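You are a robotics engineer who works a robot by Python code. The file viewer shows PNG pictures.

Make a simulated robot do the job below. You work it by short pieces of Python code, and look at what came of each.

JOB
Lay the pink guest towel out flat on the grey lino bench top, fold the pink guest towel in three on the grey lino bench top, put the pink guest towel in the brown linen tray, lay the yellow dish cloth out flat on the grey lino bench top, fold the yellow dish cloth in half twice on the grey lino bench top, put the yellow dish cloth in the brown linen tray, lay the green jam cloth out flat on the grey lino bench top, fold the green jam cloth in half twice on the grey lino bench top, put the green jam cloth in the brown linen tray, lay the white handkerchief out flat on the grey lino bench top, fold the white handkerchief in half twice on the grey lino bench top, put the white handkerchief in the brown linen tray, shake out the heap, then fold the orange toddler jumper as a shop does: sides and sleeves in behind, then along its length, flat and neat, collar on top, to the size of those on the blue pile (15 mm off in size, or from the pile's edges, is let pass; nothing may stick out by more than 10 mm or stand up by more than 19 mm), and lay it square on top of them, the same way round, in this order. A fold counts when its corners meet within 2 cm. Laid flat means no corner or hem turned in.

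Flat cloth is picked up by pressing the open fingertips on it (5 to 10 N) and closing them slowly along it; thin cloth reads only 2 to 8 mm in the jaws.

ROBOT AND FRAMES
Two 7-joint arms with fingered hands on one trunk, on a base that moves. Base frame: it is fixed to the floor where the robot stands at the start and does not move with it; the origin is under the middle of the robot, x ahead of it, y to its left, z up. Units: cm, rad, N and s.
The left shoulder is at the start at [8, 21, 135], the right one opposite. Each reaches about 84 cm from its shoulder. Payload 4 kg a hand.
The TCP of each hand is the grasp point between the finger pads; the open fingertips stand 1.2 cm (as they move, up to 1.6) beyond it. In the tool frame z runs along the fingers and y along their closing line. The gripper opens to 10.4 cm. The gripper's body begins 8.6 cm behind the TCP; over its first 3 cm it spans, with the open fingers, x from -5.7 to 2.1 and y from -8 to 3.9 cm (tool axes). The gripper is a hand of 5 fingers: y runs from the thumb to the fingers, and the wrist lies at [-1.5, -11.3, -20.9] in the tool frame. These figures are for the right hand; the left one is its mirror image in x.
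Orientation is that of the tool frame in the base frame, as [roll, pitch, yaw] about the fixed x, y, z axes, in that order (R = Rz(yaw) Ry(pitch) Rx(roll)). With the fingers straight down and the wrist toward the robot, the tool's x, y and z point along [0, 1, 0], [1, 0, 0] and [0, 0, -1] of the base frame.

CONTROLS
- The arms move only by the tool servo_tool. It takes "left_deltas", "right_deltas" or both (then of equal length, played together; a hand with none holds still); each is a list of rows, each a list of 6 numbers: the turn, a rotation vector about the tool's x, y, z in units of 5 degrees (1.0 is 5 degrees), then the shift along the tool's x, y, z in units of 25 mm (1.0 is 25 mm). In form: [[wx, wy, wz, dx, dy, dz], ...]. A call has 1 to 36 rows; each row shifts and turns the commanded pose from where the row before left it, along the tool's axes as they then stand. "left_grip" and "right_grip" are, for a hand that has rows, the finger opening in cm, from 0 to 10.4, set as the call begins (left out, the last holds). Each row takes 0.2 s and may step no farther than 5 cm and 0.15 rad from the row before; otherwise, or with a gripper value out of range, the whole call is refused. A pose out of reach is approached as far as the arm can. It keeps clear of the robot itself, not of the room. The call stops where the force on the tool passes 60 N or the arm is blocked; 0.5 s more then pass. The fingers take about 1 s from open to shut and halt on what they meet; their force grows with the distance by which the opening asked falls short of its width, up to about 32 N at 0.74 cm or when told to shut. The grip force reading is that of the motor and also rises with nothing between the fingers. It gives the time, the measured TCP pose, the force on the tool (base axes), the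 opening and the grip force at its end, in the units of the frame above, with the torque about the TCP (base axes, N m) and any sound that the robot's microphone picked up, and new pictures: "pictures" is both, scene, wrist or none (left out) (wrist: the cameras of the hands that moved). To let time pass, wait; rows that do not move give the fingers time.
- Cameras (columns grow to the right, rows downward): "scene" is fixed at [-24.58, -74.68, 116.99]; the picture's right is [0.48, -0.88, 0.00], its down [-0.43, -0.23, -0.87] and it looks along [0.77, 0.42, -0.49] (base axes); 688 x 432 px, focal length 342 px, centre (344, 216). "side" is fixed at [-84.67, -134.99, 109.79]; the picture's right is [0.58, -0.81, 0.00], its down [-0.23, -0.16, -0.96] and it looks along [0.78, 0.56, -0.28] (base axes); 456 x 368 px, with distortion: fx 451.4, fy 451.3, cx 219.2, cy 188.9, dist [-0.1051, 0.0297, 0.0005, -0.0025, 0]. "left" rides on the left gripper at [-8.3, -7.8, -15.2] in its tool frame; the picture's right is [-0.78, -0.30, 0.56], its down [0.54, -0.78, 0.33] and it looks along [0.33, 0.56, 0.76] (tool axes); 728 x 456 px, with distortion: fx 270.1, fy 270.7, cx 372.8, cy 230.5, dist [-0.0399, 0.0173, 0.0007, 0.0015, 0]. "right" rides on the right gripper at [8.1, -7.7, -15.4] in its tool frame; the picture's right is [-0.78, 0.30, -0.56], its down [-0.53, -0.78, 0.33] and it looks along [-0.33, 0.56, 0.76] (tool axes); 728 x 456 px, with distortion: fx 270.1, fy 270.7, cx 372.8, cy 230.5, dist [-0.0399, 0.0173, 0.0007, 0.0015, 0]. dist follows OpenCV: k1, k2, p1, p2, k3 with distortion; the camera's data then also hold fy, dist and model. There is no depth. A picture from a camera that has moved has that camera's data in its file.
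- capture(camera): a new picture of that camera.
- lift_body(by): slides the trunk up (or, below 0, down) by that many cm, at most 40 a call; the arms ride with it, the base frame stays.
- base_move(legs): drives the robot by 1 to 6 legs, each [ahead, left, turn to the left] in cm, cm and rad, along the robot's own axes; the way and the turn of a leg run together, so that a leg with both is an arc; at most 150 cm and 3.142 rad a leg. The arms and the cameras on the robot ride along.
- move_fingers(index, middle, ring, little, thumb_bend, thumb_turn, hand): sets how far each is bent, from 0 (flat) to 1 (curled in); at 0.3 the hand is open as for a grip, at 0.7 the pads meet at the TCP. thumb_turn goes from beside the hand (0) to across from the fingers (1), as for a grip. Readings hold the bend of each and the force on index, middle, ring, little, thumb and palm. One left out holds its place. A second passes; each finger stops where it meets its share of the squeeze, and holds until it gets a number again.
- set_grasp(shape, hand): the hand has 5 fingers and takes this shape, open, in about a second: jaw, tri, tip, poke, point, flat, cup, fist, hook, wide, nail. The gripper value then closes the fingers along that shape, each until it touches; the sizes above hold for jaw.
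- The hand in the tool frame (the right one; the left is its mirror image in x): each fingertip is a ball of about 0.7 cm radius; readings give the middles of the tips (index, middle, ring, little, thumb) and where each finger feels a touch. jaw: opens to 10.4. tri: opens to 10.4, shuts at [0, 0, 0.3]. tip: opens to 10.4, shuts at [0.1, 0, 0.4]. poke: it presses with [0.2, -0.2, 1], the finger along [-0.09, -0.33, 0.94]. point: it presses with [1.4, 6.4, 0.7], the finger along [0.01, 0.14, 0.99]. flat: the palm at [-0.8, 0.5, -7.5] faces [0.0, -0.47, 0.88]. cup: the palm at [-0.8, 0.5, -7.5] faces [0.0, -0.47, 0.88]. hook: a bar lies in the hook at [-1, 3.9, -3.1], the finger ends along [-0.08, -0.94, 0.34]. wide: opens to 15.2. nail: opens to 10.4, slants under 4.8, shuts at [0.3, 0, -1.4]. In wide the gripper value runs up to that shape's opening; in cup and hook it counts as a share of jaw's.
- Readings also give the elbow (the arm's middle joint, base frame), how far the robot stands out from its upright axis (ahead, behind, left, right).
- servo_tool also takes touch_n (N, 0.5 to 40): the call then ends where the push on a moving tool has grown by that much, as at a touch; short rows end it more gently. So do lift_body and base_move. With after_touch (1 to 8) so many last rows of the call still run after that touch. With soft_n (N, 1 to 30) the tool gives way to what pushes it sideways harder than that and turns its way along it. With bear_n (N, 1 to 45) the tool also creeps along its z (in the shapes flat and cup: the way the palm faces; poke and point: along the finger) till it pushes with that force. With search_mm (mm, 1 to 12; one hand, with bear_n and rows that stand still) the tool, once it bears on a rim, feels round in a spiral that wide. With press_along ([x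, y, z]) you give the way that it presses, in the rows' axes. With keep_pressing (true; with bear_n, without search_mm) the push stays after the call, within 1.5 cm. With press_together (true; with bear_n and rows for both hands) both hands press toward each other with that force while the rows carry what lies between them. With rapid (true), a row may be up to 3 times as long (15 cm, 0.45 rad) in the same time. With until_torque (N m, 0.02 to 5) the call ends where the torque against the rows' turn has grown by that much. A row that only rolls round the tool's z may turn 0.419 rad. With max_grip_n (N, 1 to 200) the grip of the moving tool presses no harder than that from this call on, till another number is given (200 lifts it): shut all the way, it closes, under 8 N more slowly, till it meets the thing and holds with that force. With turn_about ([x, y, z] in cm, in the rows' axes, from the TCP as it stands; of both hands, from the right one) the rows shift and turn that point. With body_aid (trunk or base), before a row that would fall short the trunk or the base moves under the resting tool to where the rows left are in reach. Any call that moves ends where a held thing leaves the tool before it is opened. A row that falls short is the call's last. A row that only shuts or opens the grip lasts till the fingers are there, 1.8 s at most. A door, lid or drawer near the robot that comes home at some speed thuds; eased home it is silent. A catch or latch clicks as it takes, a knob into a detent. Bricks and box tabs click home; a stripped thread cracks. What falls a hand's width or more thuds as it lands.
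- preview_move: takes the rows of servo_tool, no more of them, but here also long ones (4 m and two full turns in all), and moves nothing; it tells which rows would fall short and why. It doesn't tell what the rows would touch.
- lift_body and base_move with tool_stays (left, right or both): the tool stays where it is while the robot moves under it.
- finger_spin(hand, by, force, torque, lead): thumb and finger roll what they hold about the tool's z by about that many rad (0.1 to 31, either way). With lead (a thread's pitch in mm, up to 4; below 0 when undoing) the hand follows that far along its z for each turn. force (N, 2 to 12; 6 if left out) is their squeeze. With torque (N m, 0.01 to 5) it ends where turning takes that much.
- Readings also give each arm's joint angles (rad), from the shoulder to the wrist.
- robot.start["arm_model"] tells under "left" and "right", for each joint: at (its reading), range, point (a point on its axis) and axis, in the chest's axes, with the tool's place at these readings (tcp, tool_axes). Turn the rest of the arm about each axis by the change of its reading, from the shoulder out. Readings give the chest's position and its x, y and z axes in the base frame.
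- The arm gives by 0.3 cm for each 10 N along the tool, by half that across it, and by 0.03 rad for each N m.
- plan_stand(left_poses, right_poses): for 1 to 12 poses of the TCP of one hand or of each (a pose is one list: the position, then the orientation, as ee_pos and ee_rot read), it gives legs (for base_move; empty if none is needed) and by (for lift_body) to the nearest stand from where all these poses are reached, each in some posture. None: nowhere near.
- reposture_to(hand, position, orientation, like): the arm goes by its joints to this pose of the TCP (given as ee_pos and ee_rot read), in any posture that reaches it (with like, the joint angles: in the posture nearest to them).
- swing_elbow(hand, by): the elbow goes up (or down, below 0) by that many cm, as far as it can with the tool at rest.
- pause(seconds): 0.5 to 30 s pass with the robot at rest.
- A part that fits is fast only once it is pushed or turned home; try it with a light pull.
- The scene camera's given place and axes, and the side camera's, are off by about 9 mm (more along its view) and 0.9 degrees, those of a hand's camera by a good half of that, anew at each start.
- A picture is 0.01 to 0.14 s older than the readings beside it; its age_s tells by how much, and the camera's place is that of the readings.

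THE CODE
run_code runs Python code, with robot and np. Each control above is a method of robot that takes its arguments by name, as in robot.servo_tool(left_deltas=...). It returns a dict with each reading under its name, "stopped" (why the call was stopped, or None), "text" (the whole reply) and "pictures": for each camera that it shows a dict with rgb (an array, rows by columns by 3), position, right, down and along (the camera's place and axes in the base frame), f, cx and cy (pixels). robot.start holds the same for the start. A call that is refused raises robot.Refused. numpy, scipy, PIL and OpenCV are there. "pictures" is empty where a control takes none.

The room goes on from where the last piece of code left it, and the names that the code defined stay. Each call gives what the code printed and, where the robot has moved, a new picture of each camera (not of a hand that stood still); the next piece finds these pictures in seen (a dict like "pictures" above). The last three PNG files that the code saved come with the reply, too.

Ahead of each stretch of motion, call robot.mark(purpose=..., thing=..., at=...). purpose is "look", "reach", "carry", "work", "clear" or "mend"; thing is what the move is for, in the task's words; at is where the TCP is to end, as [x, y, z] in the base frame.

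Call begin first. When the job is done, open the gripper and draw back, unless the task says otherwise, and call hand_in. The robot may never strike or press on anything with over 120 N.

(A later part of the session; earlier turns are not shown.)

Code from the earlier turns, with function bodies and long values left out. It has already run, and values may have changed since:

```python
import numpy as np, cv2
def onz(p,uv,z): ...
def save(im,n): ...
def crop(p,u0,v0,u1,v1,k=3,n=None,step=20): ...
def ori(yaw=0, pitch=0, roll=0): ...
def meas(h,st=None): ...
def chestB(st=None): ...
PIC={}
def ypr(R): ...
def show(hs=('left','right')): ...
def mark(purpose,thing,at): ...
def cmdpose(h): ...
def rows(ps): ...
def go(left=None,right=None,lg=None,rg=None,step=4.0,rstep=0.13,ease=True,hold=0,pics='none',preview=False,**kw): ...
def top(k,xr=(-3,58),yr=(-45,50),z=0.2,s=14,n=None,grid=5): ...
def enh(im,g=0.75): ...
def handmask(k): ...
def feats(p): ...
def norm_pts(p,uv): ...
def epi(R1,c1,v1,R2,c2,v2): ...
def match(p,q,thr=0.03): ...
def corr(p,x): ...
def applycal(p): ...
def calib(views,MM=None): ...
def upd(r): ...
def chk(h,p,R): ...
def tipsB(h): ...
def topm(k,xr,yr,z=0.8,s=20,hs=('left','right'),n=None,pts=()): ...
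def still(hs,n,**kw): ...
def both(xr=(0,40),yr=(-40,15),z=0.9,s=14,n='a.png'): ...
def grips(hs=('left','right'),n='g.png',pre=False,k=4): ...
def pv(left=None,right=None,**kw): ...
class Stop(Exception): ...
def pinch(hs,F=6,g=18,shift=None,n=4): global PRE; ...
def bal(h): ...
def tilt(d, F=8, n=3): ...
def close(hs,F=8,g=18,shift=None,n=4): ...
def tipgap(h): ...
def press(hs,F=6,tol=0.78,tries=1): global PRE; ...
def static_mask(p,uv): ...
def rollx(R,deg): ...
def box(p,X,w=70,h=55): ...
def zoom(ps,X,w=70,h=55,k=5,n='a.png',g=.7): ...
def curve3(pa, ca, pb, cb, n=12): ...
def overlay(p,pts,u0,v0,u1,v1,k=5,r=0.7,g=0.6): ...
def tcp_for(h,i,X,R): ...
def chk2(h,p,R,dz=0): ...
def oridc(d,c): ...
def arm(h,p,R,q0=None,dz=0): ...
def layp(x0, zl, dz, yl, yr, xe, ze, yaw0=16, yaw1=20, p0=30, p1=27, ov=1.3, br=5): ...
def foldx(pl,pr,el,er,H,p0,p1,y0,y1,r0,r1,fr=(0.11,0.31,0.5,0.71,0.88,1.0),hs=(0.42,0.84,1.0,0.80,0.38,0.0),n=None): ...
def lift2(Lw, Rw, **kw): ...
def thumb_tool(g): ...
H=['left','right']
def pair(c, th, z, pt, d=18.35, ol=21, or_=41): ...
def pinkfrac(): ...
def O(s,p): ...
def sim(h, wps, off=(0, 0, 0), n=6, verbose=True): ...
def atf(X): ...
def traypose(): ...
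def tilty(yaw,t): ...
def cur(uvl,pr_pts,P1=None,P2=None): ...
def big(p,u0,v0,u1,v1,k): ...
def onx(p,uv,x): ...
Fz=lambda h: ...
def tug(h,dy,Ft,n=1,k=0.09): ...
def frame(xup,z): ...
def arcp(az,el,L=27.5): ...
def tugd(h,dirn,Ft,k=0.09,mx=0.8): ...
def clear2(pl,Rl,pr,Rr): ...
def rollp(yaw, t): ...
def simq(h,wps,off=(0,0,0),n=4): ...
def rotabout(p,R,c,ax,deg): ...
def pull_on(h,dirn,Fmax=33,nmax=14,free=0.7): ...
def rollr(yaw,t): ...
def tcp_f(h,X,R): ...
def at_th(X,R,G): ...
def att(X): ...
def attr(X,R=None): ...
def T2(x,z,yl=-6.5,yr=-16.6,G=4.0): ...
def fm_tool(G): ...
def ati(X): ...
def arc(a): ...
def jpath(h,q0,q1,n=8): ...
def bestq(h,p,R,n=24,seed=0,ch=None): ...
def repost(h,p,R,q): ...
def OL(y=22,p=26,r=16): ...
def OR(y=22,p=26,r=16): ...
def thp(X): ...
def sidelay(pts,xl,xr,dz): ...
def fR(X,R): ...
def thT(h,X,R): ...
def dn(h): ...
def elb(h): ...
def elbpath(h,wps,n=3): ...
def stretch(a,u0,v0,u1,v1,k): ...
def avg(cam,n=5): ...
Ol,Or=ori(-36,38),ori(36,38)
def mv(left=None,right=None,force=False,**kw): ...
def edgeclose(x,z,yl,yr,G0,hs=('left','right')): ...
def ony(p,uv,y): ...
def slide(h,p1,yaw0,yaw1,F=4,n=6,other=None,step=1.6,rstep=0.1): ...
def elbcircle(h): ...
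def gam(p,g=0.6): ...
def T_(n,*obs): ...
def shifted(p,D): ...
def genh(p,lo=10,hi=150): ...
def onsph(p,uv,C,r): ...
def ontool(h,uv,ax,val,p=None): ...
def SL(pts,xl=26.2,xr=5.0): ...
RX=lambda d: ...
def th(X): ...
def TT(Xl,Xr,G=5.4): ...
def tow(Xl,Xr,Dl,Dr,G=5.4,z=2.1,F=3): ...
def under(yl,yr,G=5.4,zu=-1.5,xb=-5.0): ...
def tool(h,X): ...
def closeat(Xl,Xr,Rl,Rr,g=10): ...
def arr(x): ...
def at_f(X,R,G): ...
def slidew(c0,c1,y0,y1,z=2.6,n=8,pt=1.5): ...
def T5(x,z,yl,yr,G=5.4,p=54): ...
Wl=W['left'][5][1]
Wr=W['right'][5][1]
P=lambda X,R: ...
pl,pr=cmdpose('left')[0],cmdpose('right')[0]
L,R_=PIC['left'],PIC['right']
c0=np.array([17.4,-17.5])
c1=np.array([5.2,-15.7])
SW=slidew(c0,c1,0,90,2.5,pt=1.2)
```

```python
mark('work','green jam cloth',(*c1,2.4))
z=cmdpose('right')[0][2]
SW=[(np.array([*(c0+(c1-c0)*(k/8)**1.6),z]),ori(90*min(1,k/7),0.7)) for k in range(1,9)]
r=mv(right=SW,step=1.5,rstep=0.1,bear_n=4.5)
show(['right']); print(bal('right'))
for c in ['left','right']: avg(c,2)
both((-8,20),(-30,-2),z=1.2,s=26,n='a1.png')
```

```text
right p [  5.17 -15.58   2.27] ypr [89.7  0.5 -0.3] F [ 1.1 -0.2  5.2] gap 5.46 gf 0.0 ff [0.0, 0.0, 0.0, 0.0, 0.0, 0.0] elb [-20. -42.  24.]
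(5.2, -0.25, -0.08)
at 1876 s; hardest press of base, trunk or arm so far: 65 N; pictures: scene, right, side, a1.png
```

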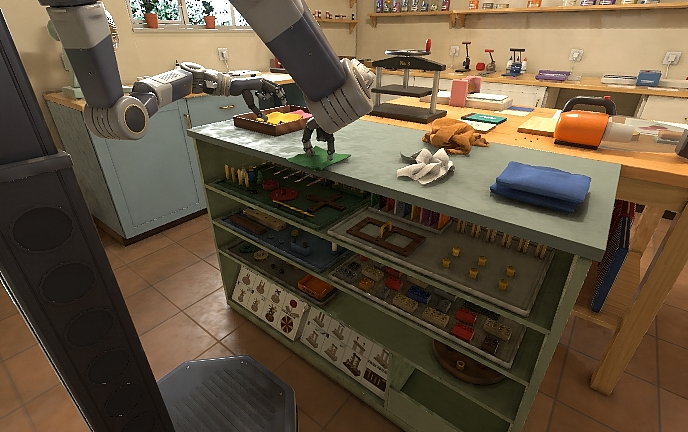

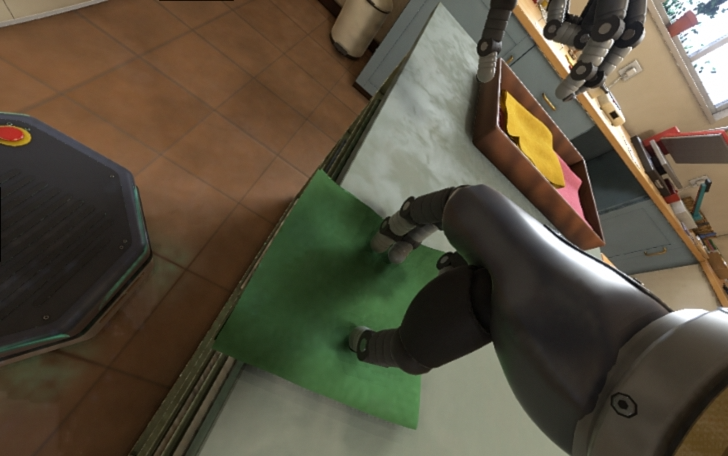

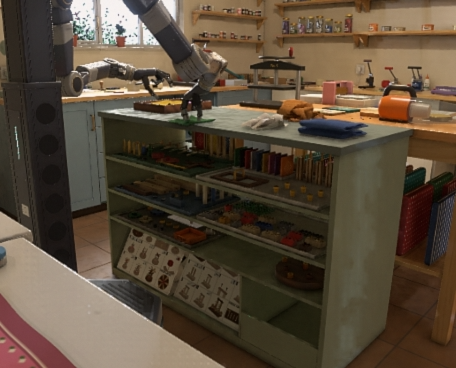

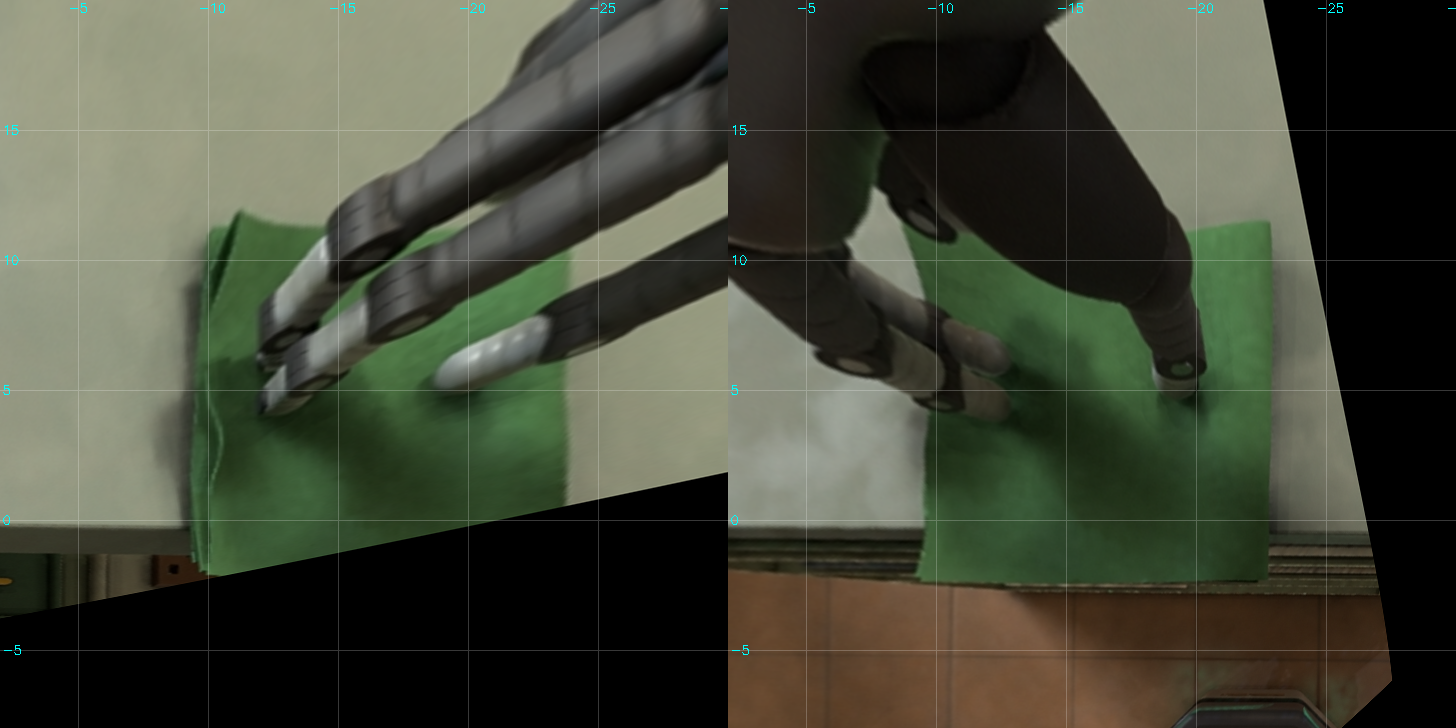

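```python
p,R=cmdpose('right')
r=mv(right=[(p+[-0.45,0,0],R)],step=0.3,bear_n=4)
mark('reach','green jam cloth',(-3,-16.2,3))
p,R=cmdpose('right')
yl,yr=-11.15,-21.2; G=6.0
a,b=T5(0.5,5.5,yl,yr,G,40)
r=mv(left=[((7,2,11),Ol),((5,-5,9.5),Ol),a],right=[(p+[0,0,3],R),((4,-20,8.5),ori(60,22)),b],lg=G,rg=G,step=3,rstep=0.14,force=True)
r=upd(robot.base_move(legs=[[-5.5,0,0]]))
a,b=T5(-5.2,-1.0,yl,yr,G,52)
r=mv(left=[a],right=[b],step=1.8,force=True)
show(H)
for c in ['left','right']: avg(c,2)
L,R_=PIC['left'],PIC['right']
save(np.hstack([arr(crop(gam(L,0.6),330,160,550,380,4)),arr(crop(gam(R_,0.6),210,160,430,380,4))]),'a1.png')
```

```text
left p [ -3.73 -12.24   2.32] ypr [-36.2  51.8   0.3] F [0.2 0.3 0.5] gap 5.87 gf 0.1 ff [0.0, 0.0, 0.0, 0.0, 0.0, 0.0] elb [-50.   3.  17.]
right p [ -3.5  -19.95   2.12] ypr [35.8 51.8  0.1] F [ 0.1 -0.5  0.7] gap 6.17 gf 0.0 ff [0.1, 0.1, 0.0, 0.1, 0.1, 0.0] elb [-50. -34.  17.]
at 1882 s; hardest press of base, trunk or arm so far: 65 N; pictures: scene, right, left, side, a1.png
```

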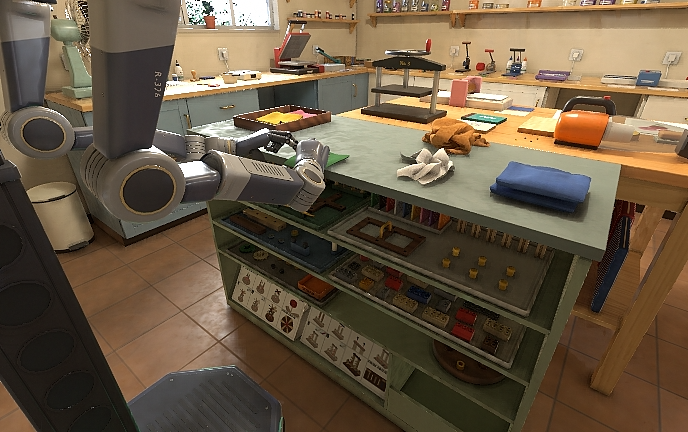

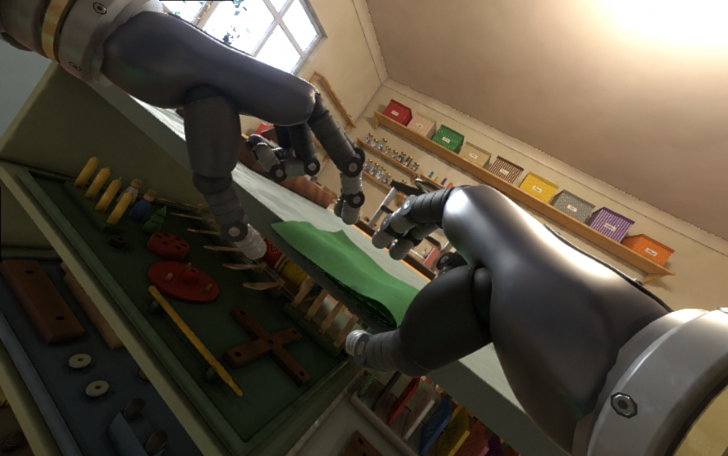

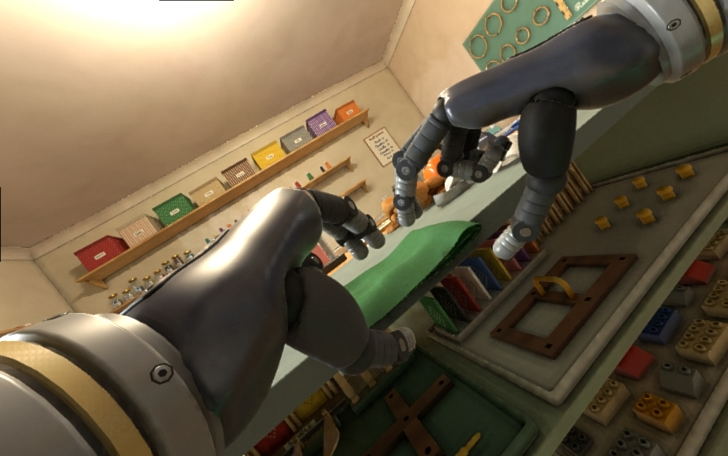

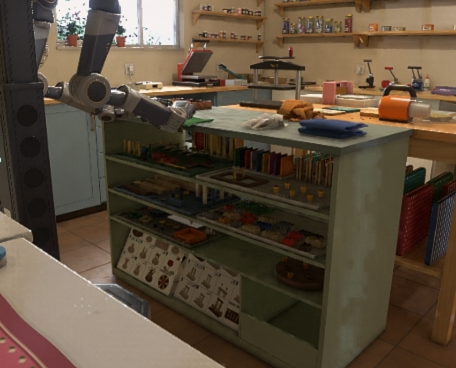

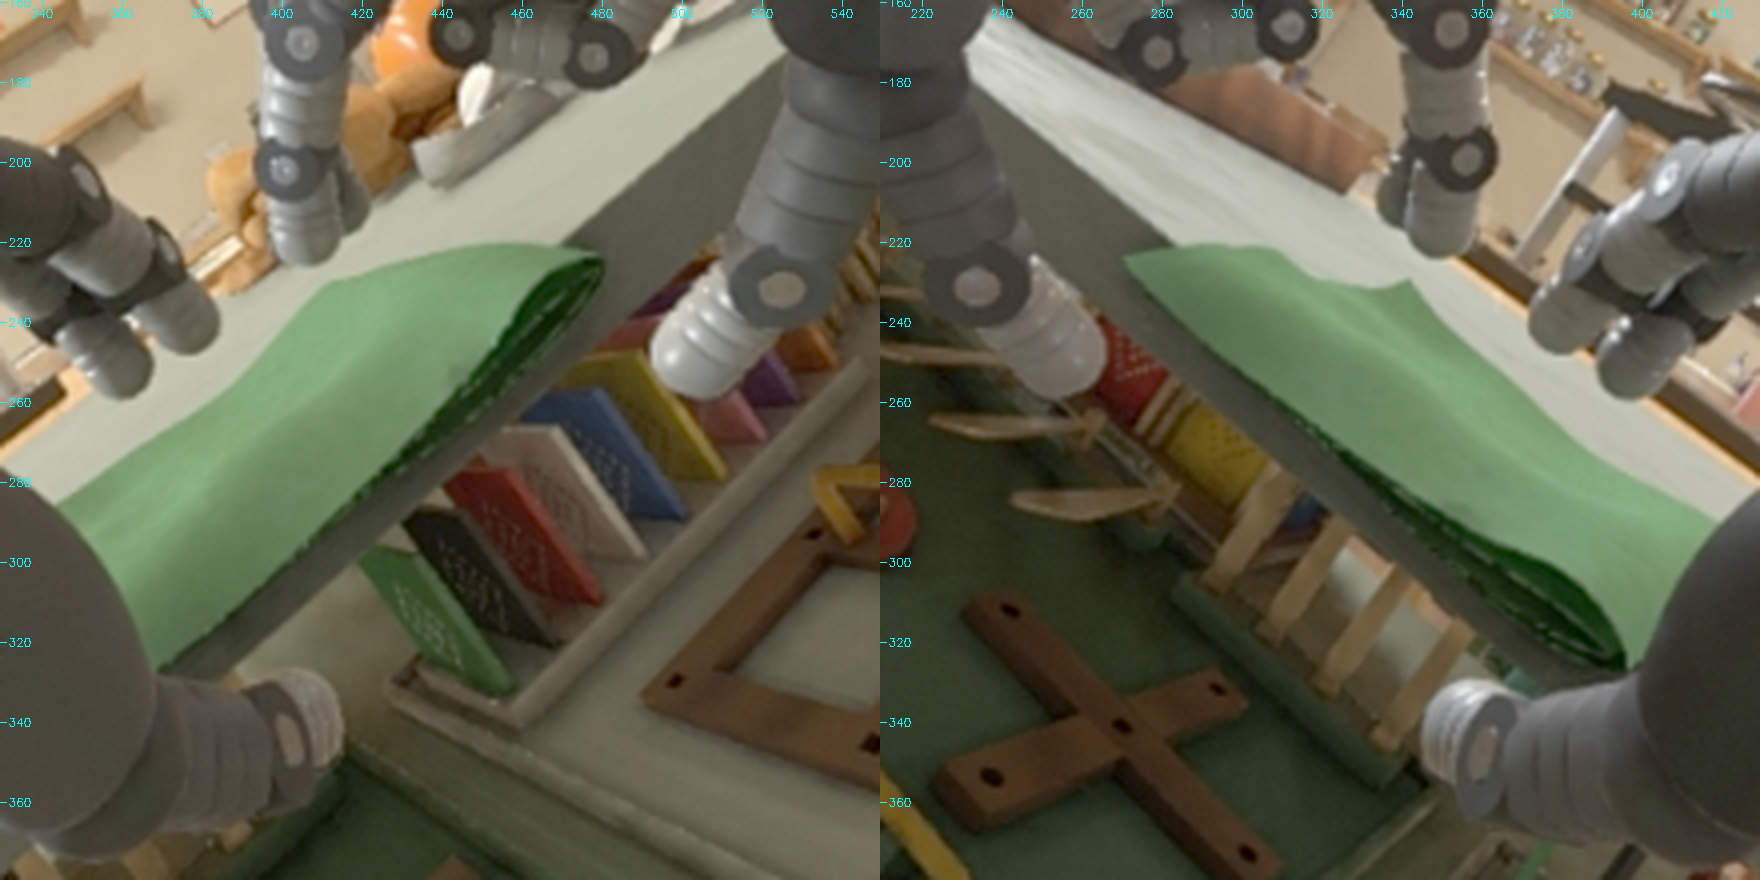

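```python
S=[T5(-4.2,-2.3,yl,yr,G,52),T5(-1.3,-2.3,yl,yr,G,52),T5(-1.25,-1.0,yl,yr,G,52),T5(-1.25,0.4,yl,yr,G,52)]
r=mv(left=[s[0] for s in S],right=[s[1] for s in S],step=0.9,force=True)
show(H); print(tipsB('left')[4].round(1),tipsB('right')[4].round(1))
for c in ['left','right']: avg(c,2)
L,R_=PIC['left'],PIC['right']
save(np.hstack([arr(crop(gam(L,0.6),330,160,550,380,4)),arr(crop(gam(R_,0.6),210,160,430,380,4))]),'a1.png')
```

```text
left p [  0.51 -12.41   3.46] ypr [-36.1  52.3   0. ] F [ 0.7  0.  -0.3] gap 5.87 gf 0.0 ff [0.0, 0.0, 0.0, 0.0, 0.0, 0.0] elb [-46.   5.  17.]
right p [  0.26 -20.04   3.76] ypr [36.3 52.  -0.4] F [0.1 0.  0. ] gap 6.17 gf 0.1 ff [0.0, 0.1, 0.1, 0.0, 0.0, 0.0] elb [-47. -37.  17.]
[ -1.2 -11.3   0.3] [ -1.4 -21.4   0.5]
at 1885 s; hardest press of base, trunk or arm so far: 65 N; pictures: scene, right, left, side, a1.png
```

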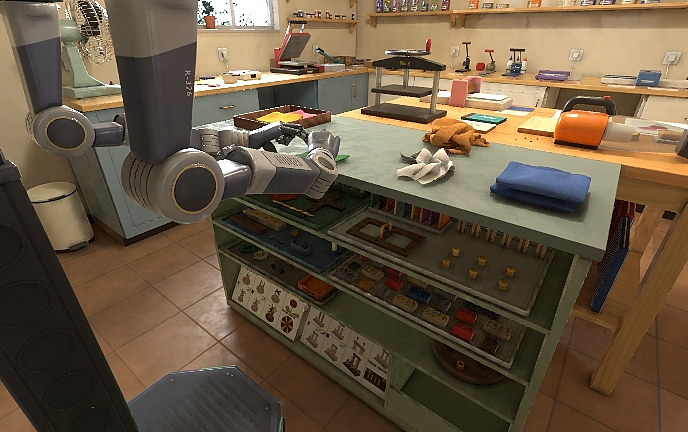

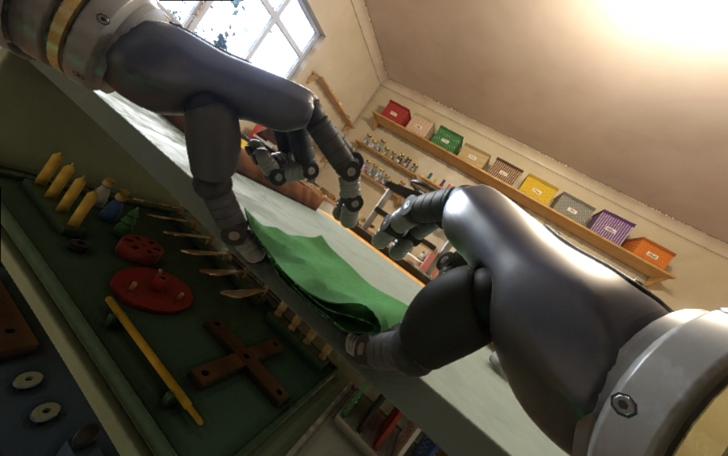

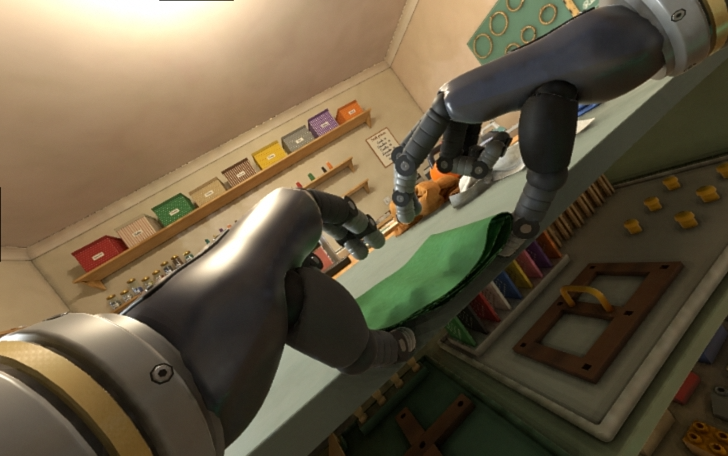

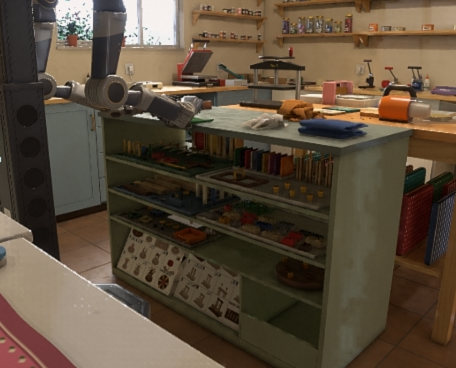

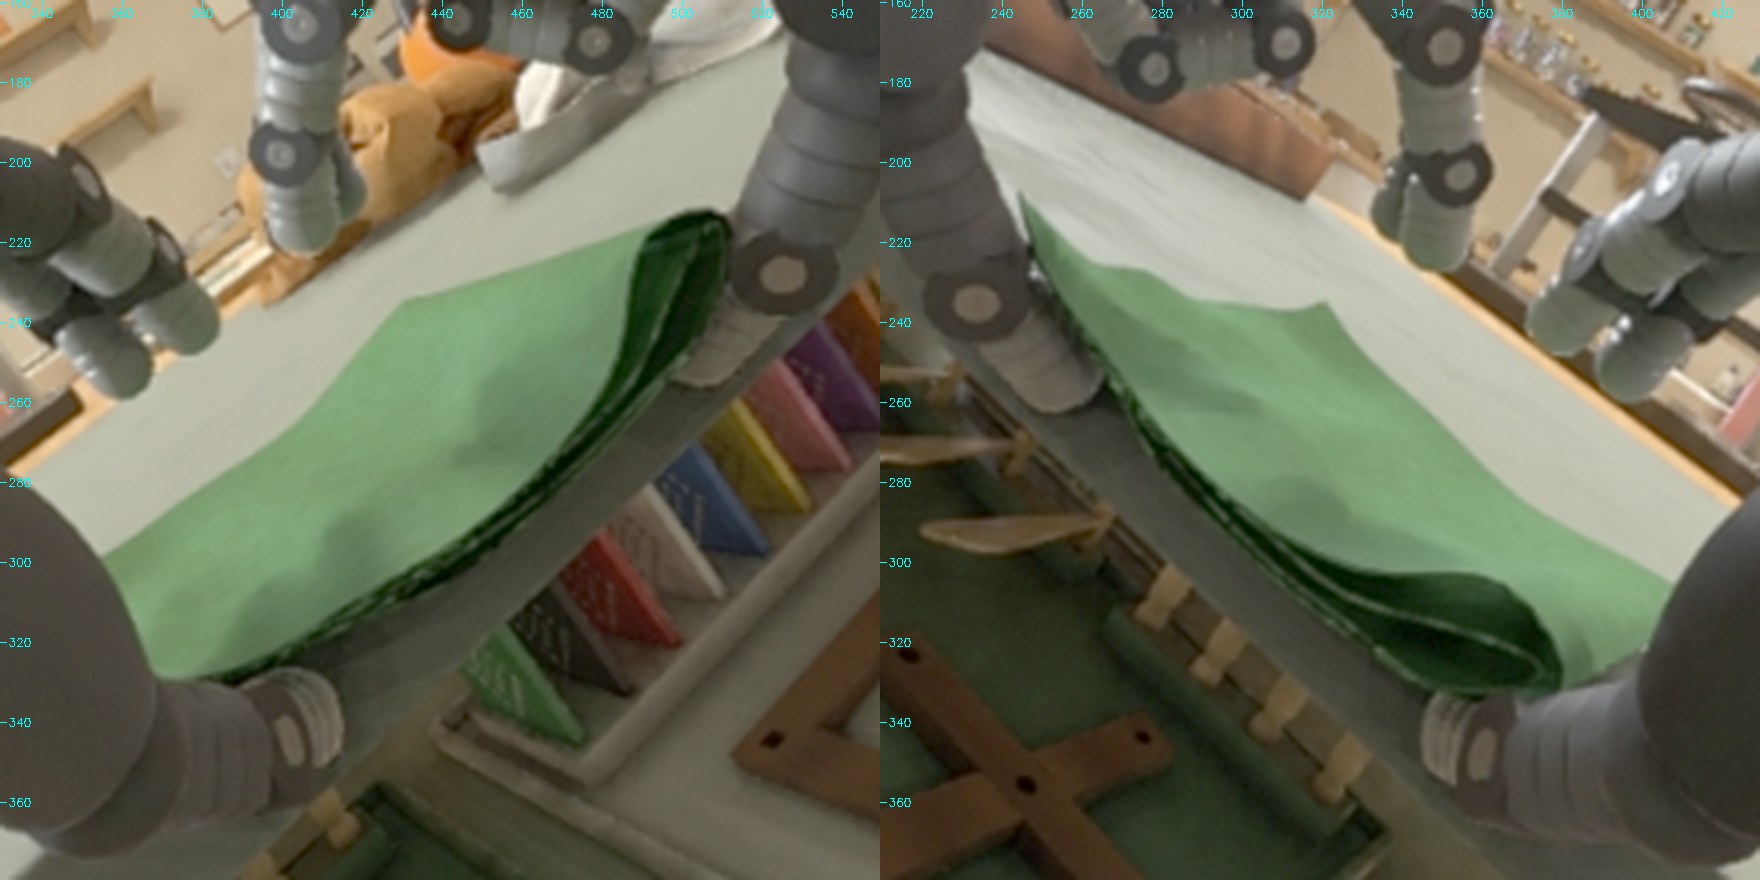

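```python
a,b=ori(-36,52),ori(36,52)
r=closeat((-1.15,-11.25,1.45),(-1.15,-21.0,1.45),a,b,g=10)
r=still(H,2)
show(H); print(tipgap('left'),tipgap('right'))
for c in ['left','right']: avg(c,2)
L,R_=PIC['left'],PIC['right']
save(np.hstack([arr(crop(gam(L,0.6),330,160,550,380,4)),arr(crop(gam(R_,0.6),210,160,430,380,4))]),'a1.png')
```

```text
left p [ -1.09 -11.49   2.38] ypr [-36.   52.3   0. ] F [ 0.1 -1.6  1.2] gap 0.0 gf 10.2 ff [0.0, 0.0, 0.0, 0.0, 0.0, 0.0] elb [-47.   4.  17.]
right p [ -1.04 -20.8    2.38] ypr [36.5 52.4 -0.3] F [1.2 1.6 4. ] gap 0.0 gf 9.7 ff [0.0, 0.1, 0.0, 0.0, 0.0, 0.0] elb [-47. -36.  16.]
[1.29, 1.67] [1.61, 1.7]
at 1889 s; hardest press of base, trunk or arm so far: 65 N; pictures: scene, right, left, side, a1.png
```

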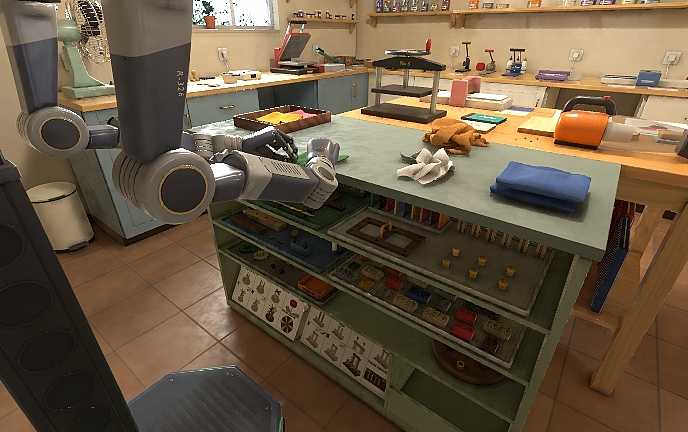

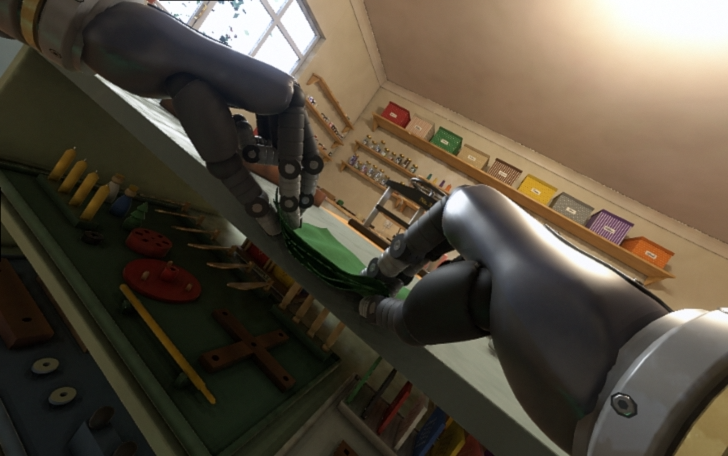

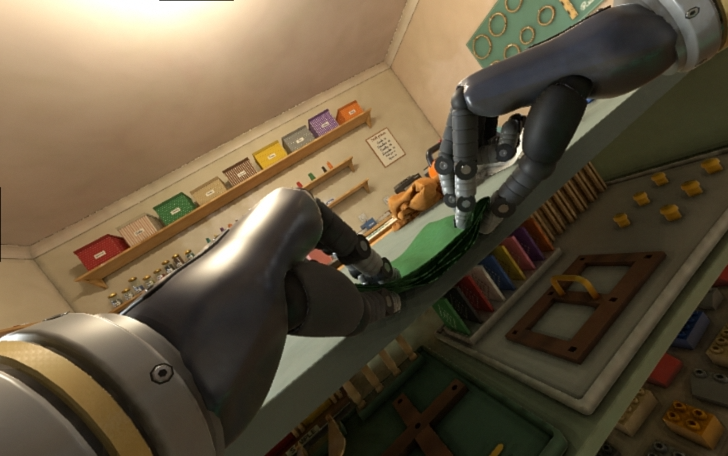

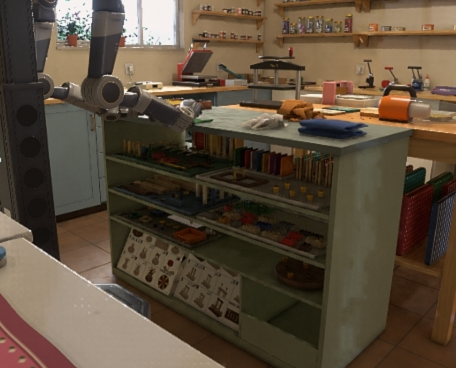

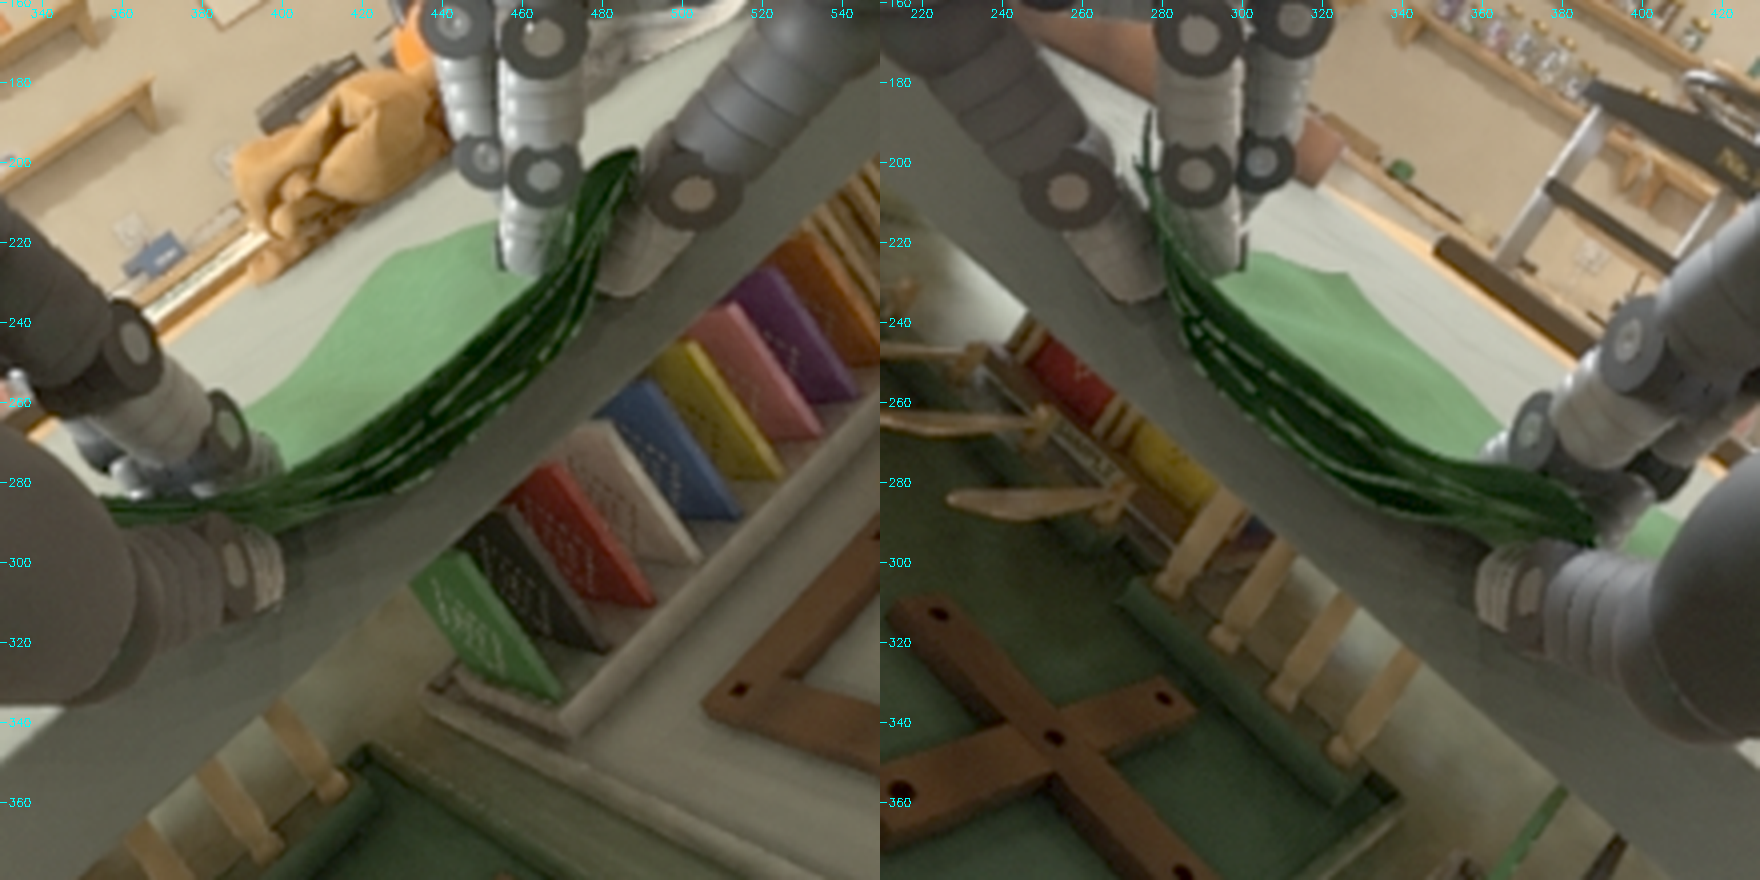

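```python
mark('carry','green jam cloth',(32,19.6,6))
Cl,Cr=ori(-29,38,-6),ori(29,38,6)
yl_,yr_=meas('left')[0][1],meas('right')[0][1]
r=mv(left=[((0.3,yl_,7),ori(-34,48,-2)),((4,yl_,14),ori(-31,42,-4)),((11,yl_,19.5),Cl)],right=[((0.3,yr_,7),ori(34,48,2)),((4,yr_,14),ori(31,42,4)),((11,yr_,19.5),Cr)],step=2.2,force=True)
show(H); print(chestB()[0])
r=upd(robot.base_move(legs=[[20,35.6,0]])); print(r['stopped'])
show(H); print(chestB()[0], tipgap('left'),tipgap('right'))
for c in ['left','right']: avg(c,1)
```

```text
left p [ 11.33 -11.53  19.3 ] ypr [-28.8  37.6  -6.3] F [ 0.8 -1.6  0.1] gap 0.0 gf 10.2 ff [0.1, 0.1, 0.0, 0.1, 0.0, 0.0] elb [-34.   7.  18.]
right p [ 11.34 -20.93  19.35] ypr [28.7 37.9  6.5] F [-0.   2.3 -0.5] gap 0.0 gf 9.3 ff [0.0, 0.1, 0.0, 0.0, 0.0, 0.0] elb [-33. -44.  19.]
[-51.71364395 -16.27237663  46.49      ]
None
left p [31.97 23.61 19.19] ypr [-28.8  37.5  -6.4] F [-1.  -3.1 -0.5] gap 0.0 gf 10.2 ff [0.0, 0.1, 0.0, 0.0, 0.0, 0.1] elb [-13.  42.  18.]
right p [32.03 14.22 19.15] ypr [28.6 37.8  6.5] F [-0.   2.2  0. ] gap 0.0 gf 9.7 ff [0.0, 0.0, 0.1, 0.0, 0.0, 0.1] elb [-12.  -9.  19.]
[-31.11195356  18.75097062  46.45      ] [1.19, 1.57] [1.61, 1.49]
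at 1895 s; hardest press of base, trunk or arm so far: 65 N; pictures: scene, right, left, side
```

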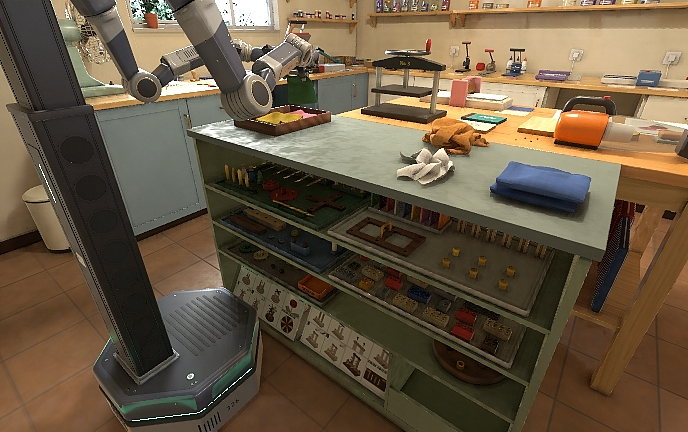

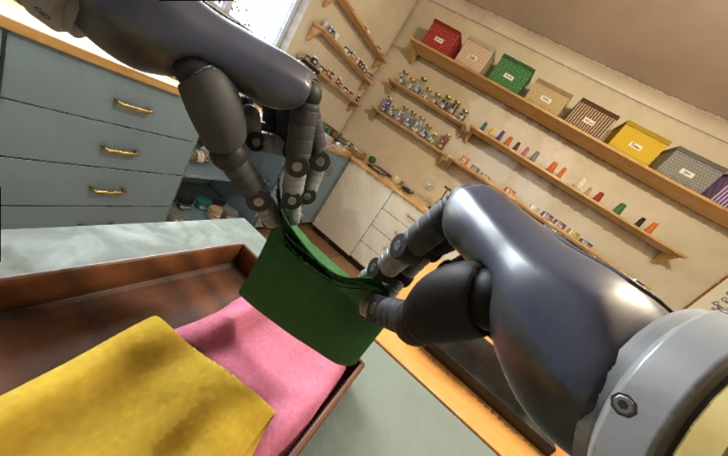

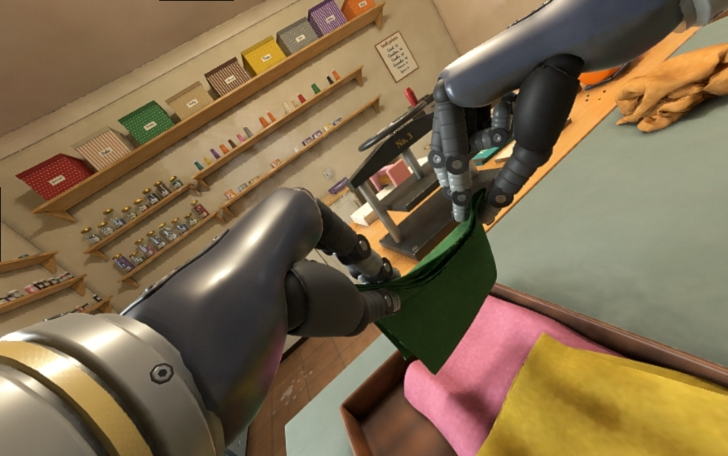

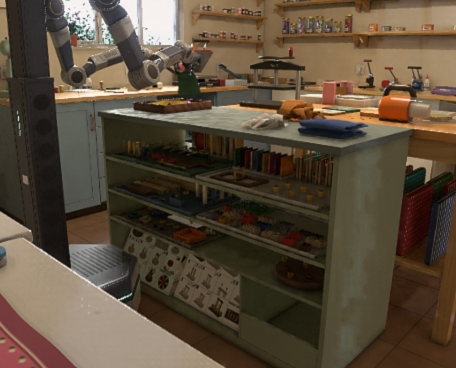

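```python
for c in ['left','right']: avg(c,2)
L,R_=PIC['left'],PIC['right']
save(np.hstack([arr(crop(L,330,240,600,456,3)),arr(crop(R_,140,220,410,436,3))]),'b1.png')
both((22,48),(6,38),z=2.6,s=24,n='a1.png')
T_('hemL',(L,(436,375)),(R_,(239,292))); T_('hemR',(L,(497,280)),(R_,(346,366)))
T_('yelL',(L,(480,447)),(R_,(160,316))); T_('yelR',(L,(543,334)),(R_,(275,412)))
```

```text
hemL [33.3 24.5  8.6] [0.02, 0.02]
hemR [36.8 12.6  7.8] [0.22, 0.22]
yelL [27.5 25.7  7.4] [0.19, 0.19]
yelR [31.2 14.7  4.6] [0.04, 0.04]
at 1895 s; hardest press of base, trunk or arm so far: 65 N; pictures: b1.png, a1.png
```

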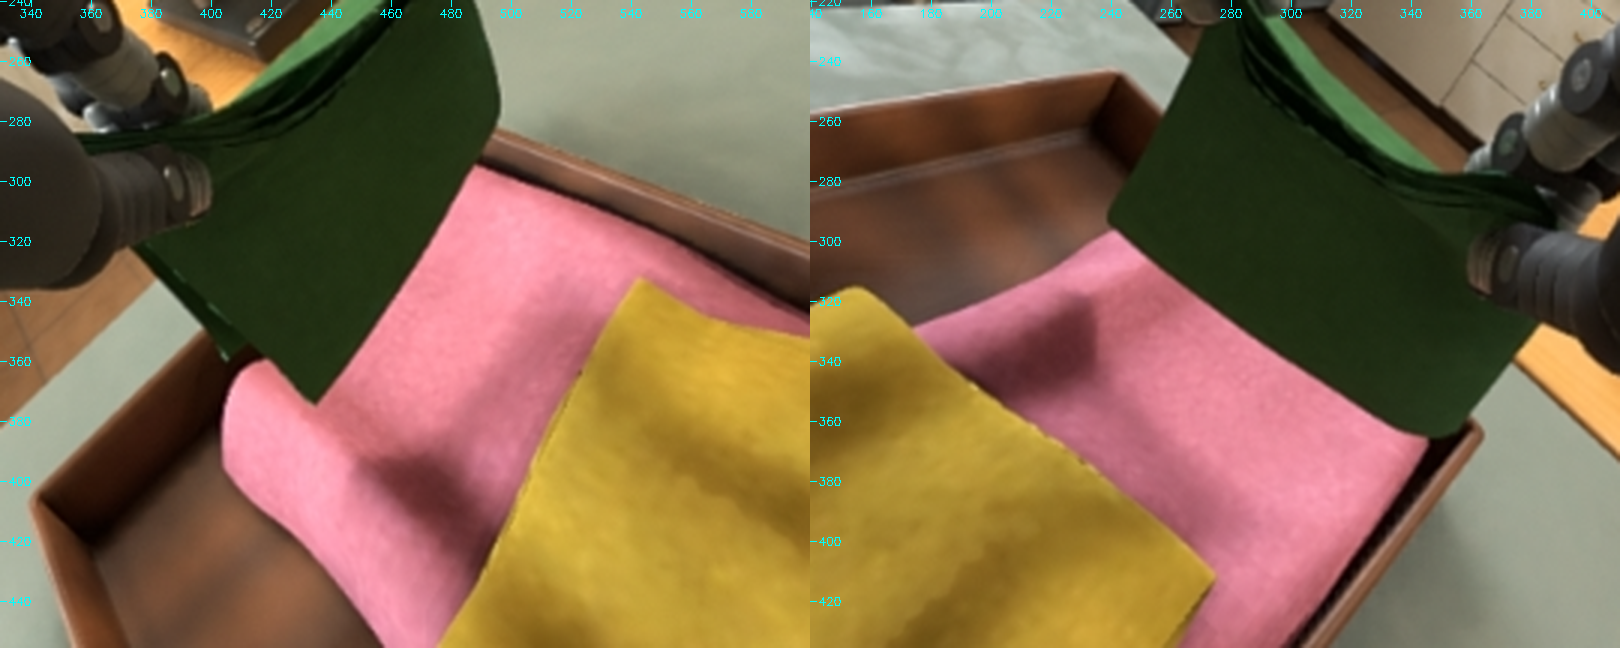

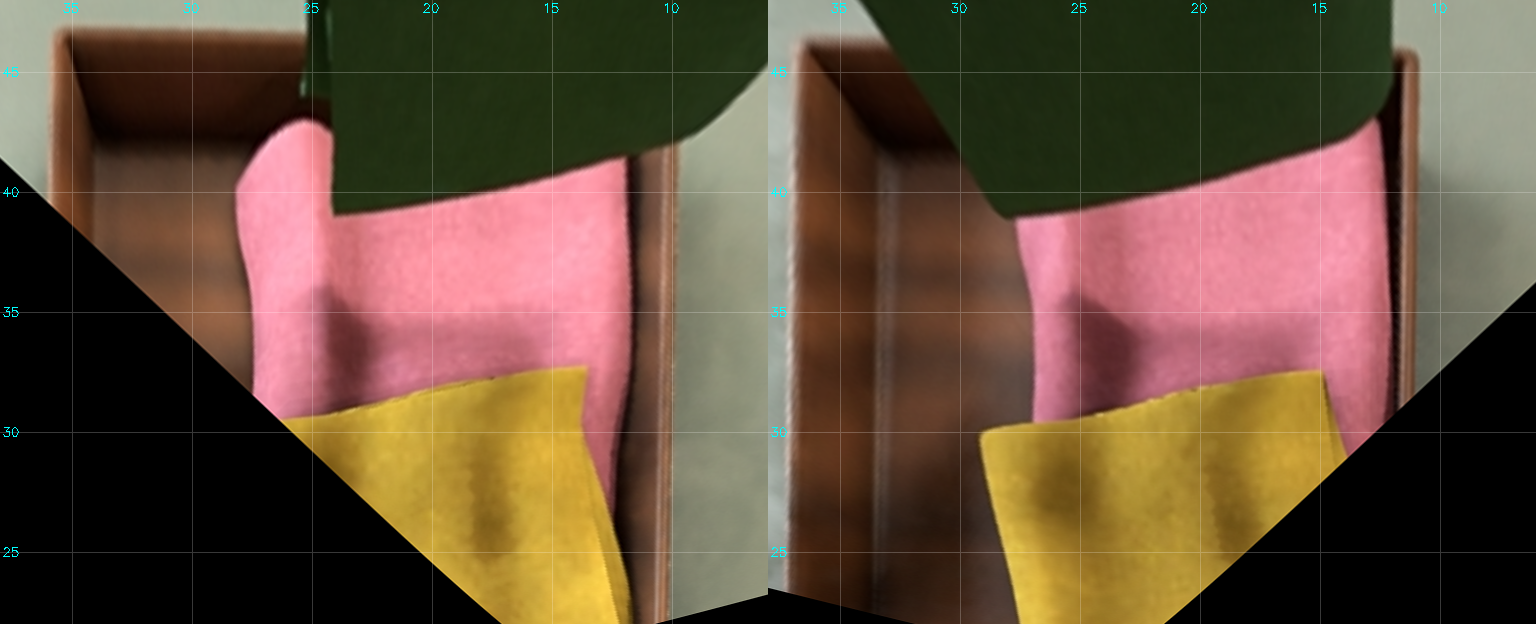

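```python
print(ony(L,(404,360),24.8).round(1), ony(L,(404,360),24.0).round(1))
pl,pr=cmdpose('left')[0],cmdpose('right')[0]; Cl,Cr=cmdpose('left')[1],cmdpose('right')[1]
yl_,yr_=pl[1]+0.8,pr[1]+0.95
r=mv(left=[((36.8,yl_,17.5),Cl),((37.4,yl_,14.4),Cl)],right=[((36.8,yr_,17.5),Cr),((37.4,yr_,14.4),Cr)],step=1.4,force=True)
show(H)
for c in ['left','right']: avg(c,1)
L,R_=PIC['left'],PIC['right']
save(np.hstack([arr(crop(L,330,240,600,456,3)),arr(crop(R_,140,220,410,436,3))]),'b1.png')
```

```text
[104.7  24.8 -50.3] [ 166.8   24.  -104.6]
left p [37.26 24.54 14.48] ypr [-28.8  37.6  -6.2] F [-0.4 -1.3 -1. ] gap 0.0 gf 9.9 ff [0.1, 0.0, 0.0, 0.1, 0.1, 0.0] elb [-9. 42. 20.]
right p [37.33 15.18 14.55] ypr [28.8 37.8  6.5] F [-0.2  0.5  0.1] gap 0.0 gf 9.7 ff [0.0, 0.0, 0.0, 0.0, 0.0, 0.0] elb [-8. -9. 21.]
at 1897 s; hardest press of base, trunk or arm so far: 65 N; pictures: scene, right, left, side, b1.png
```

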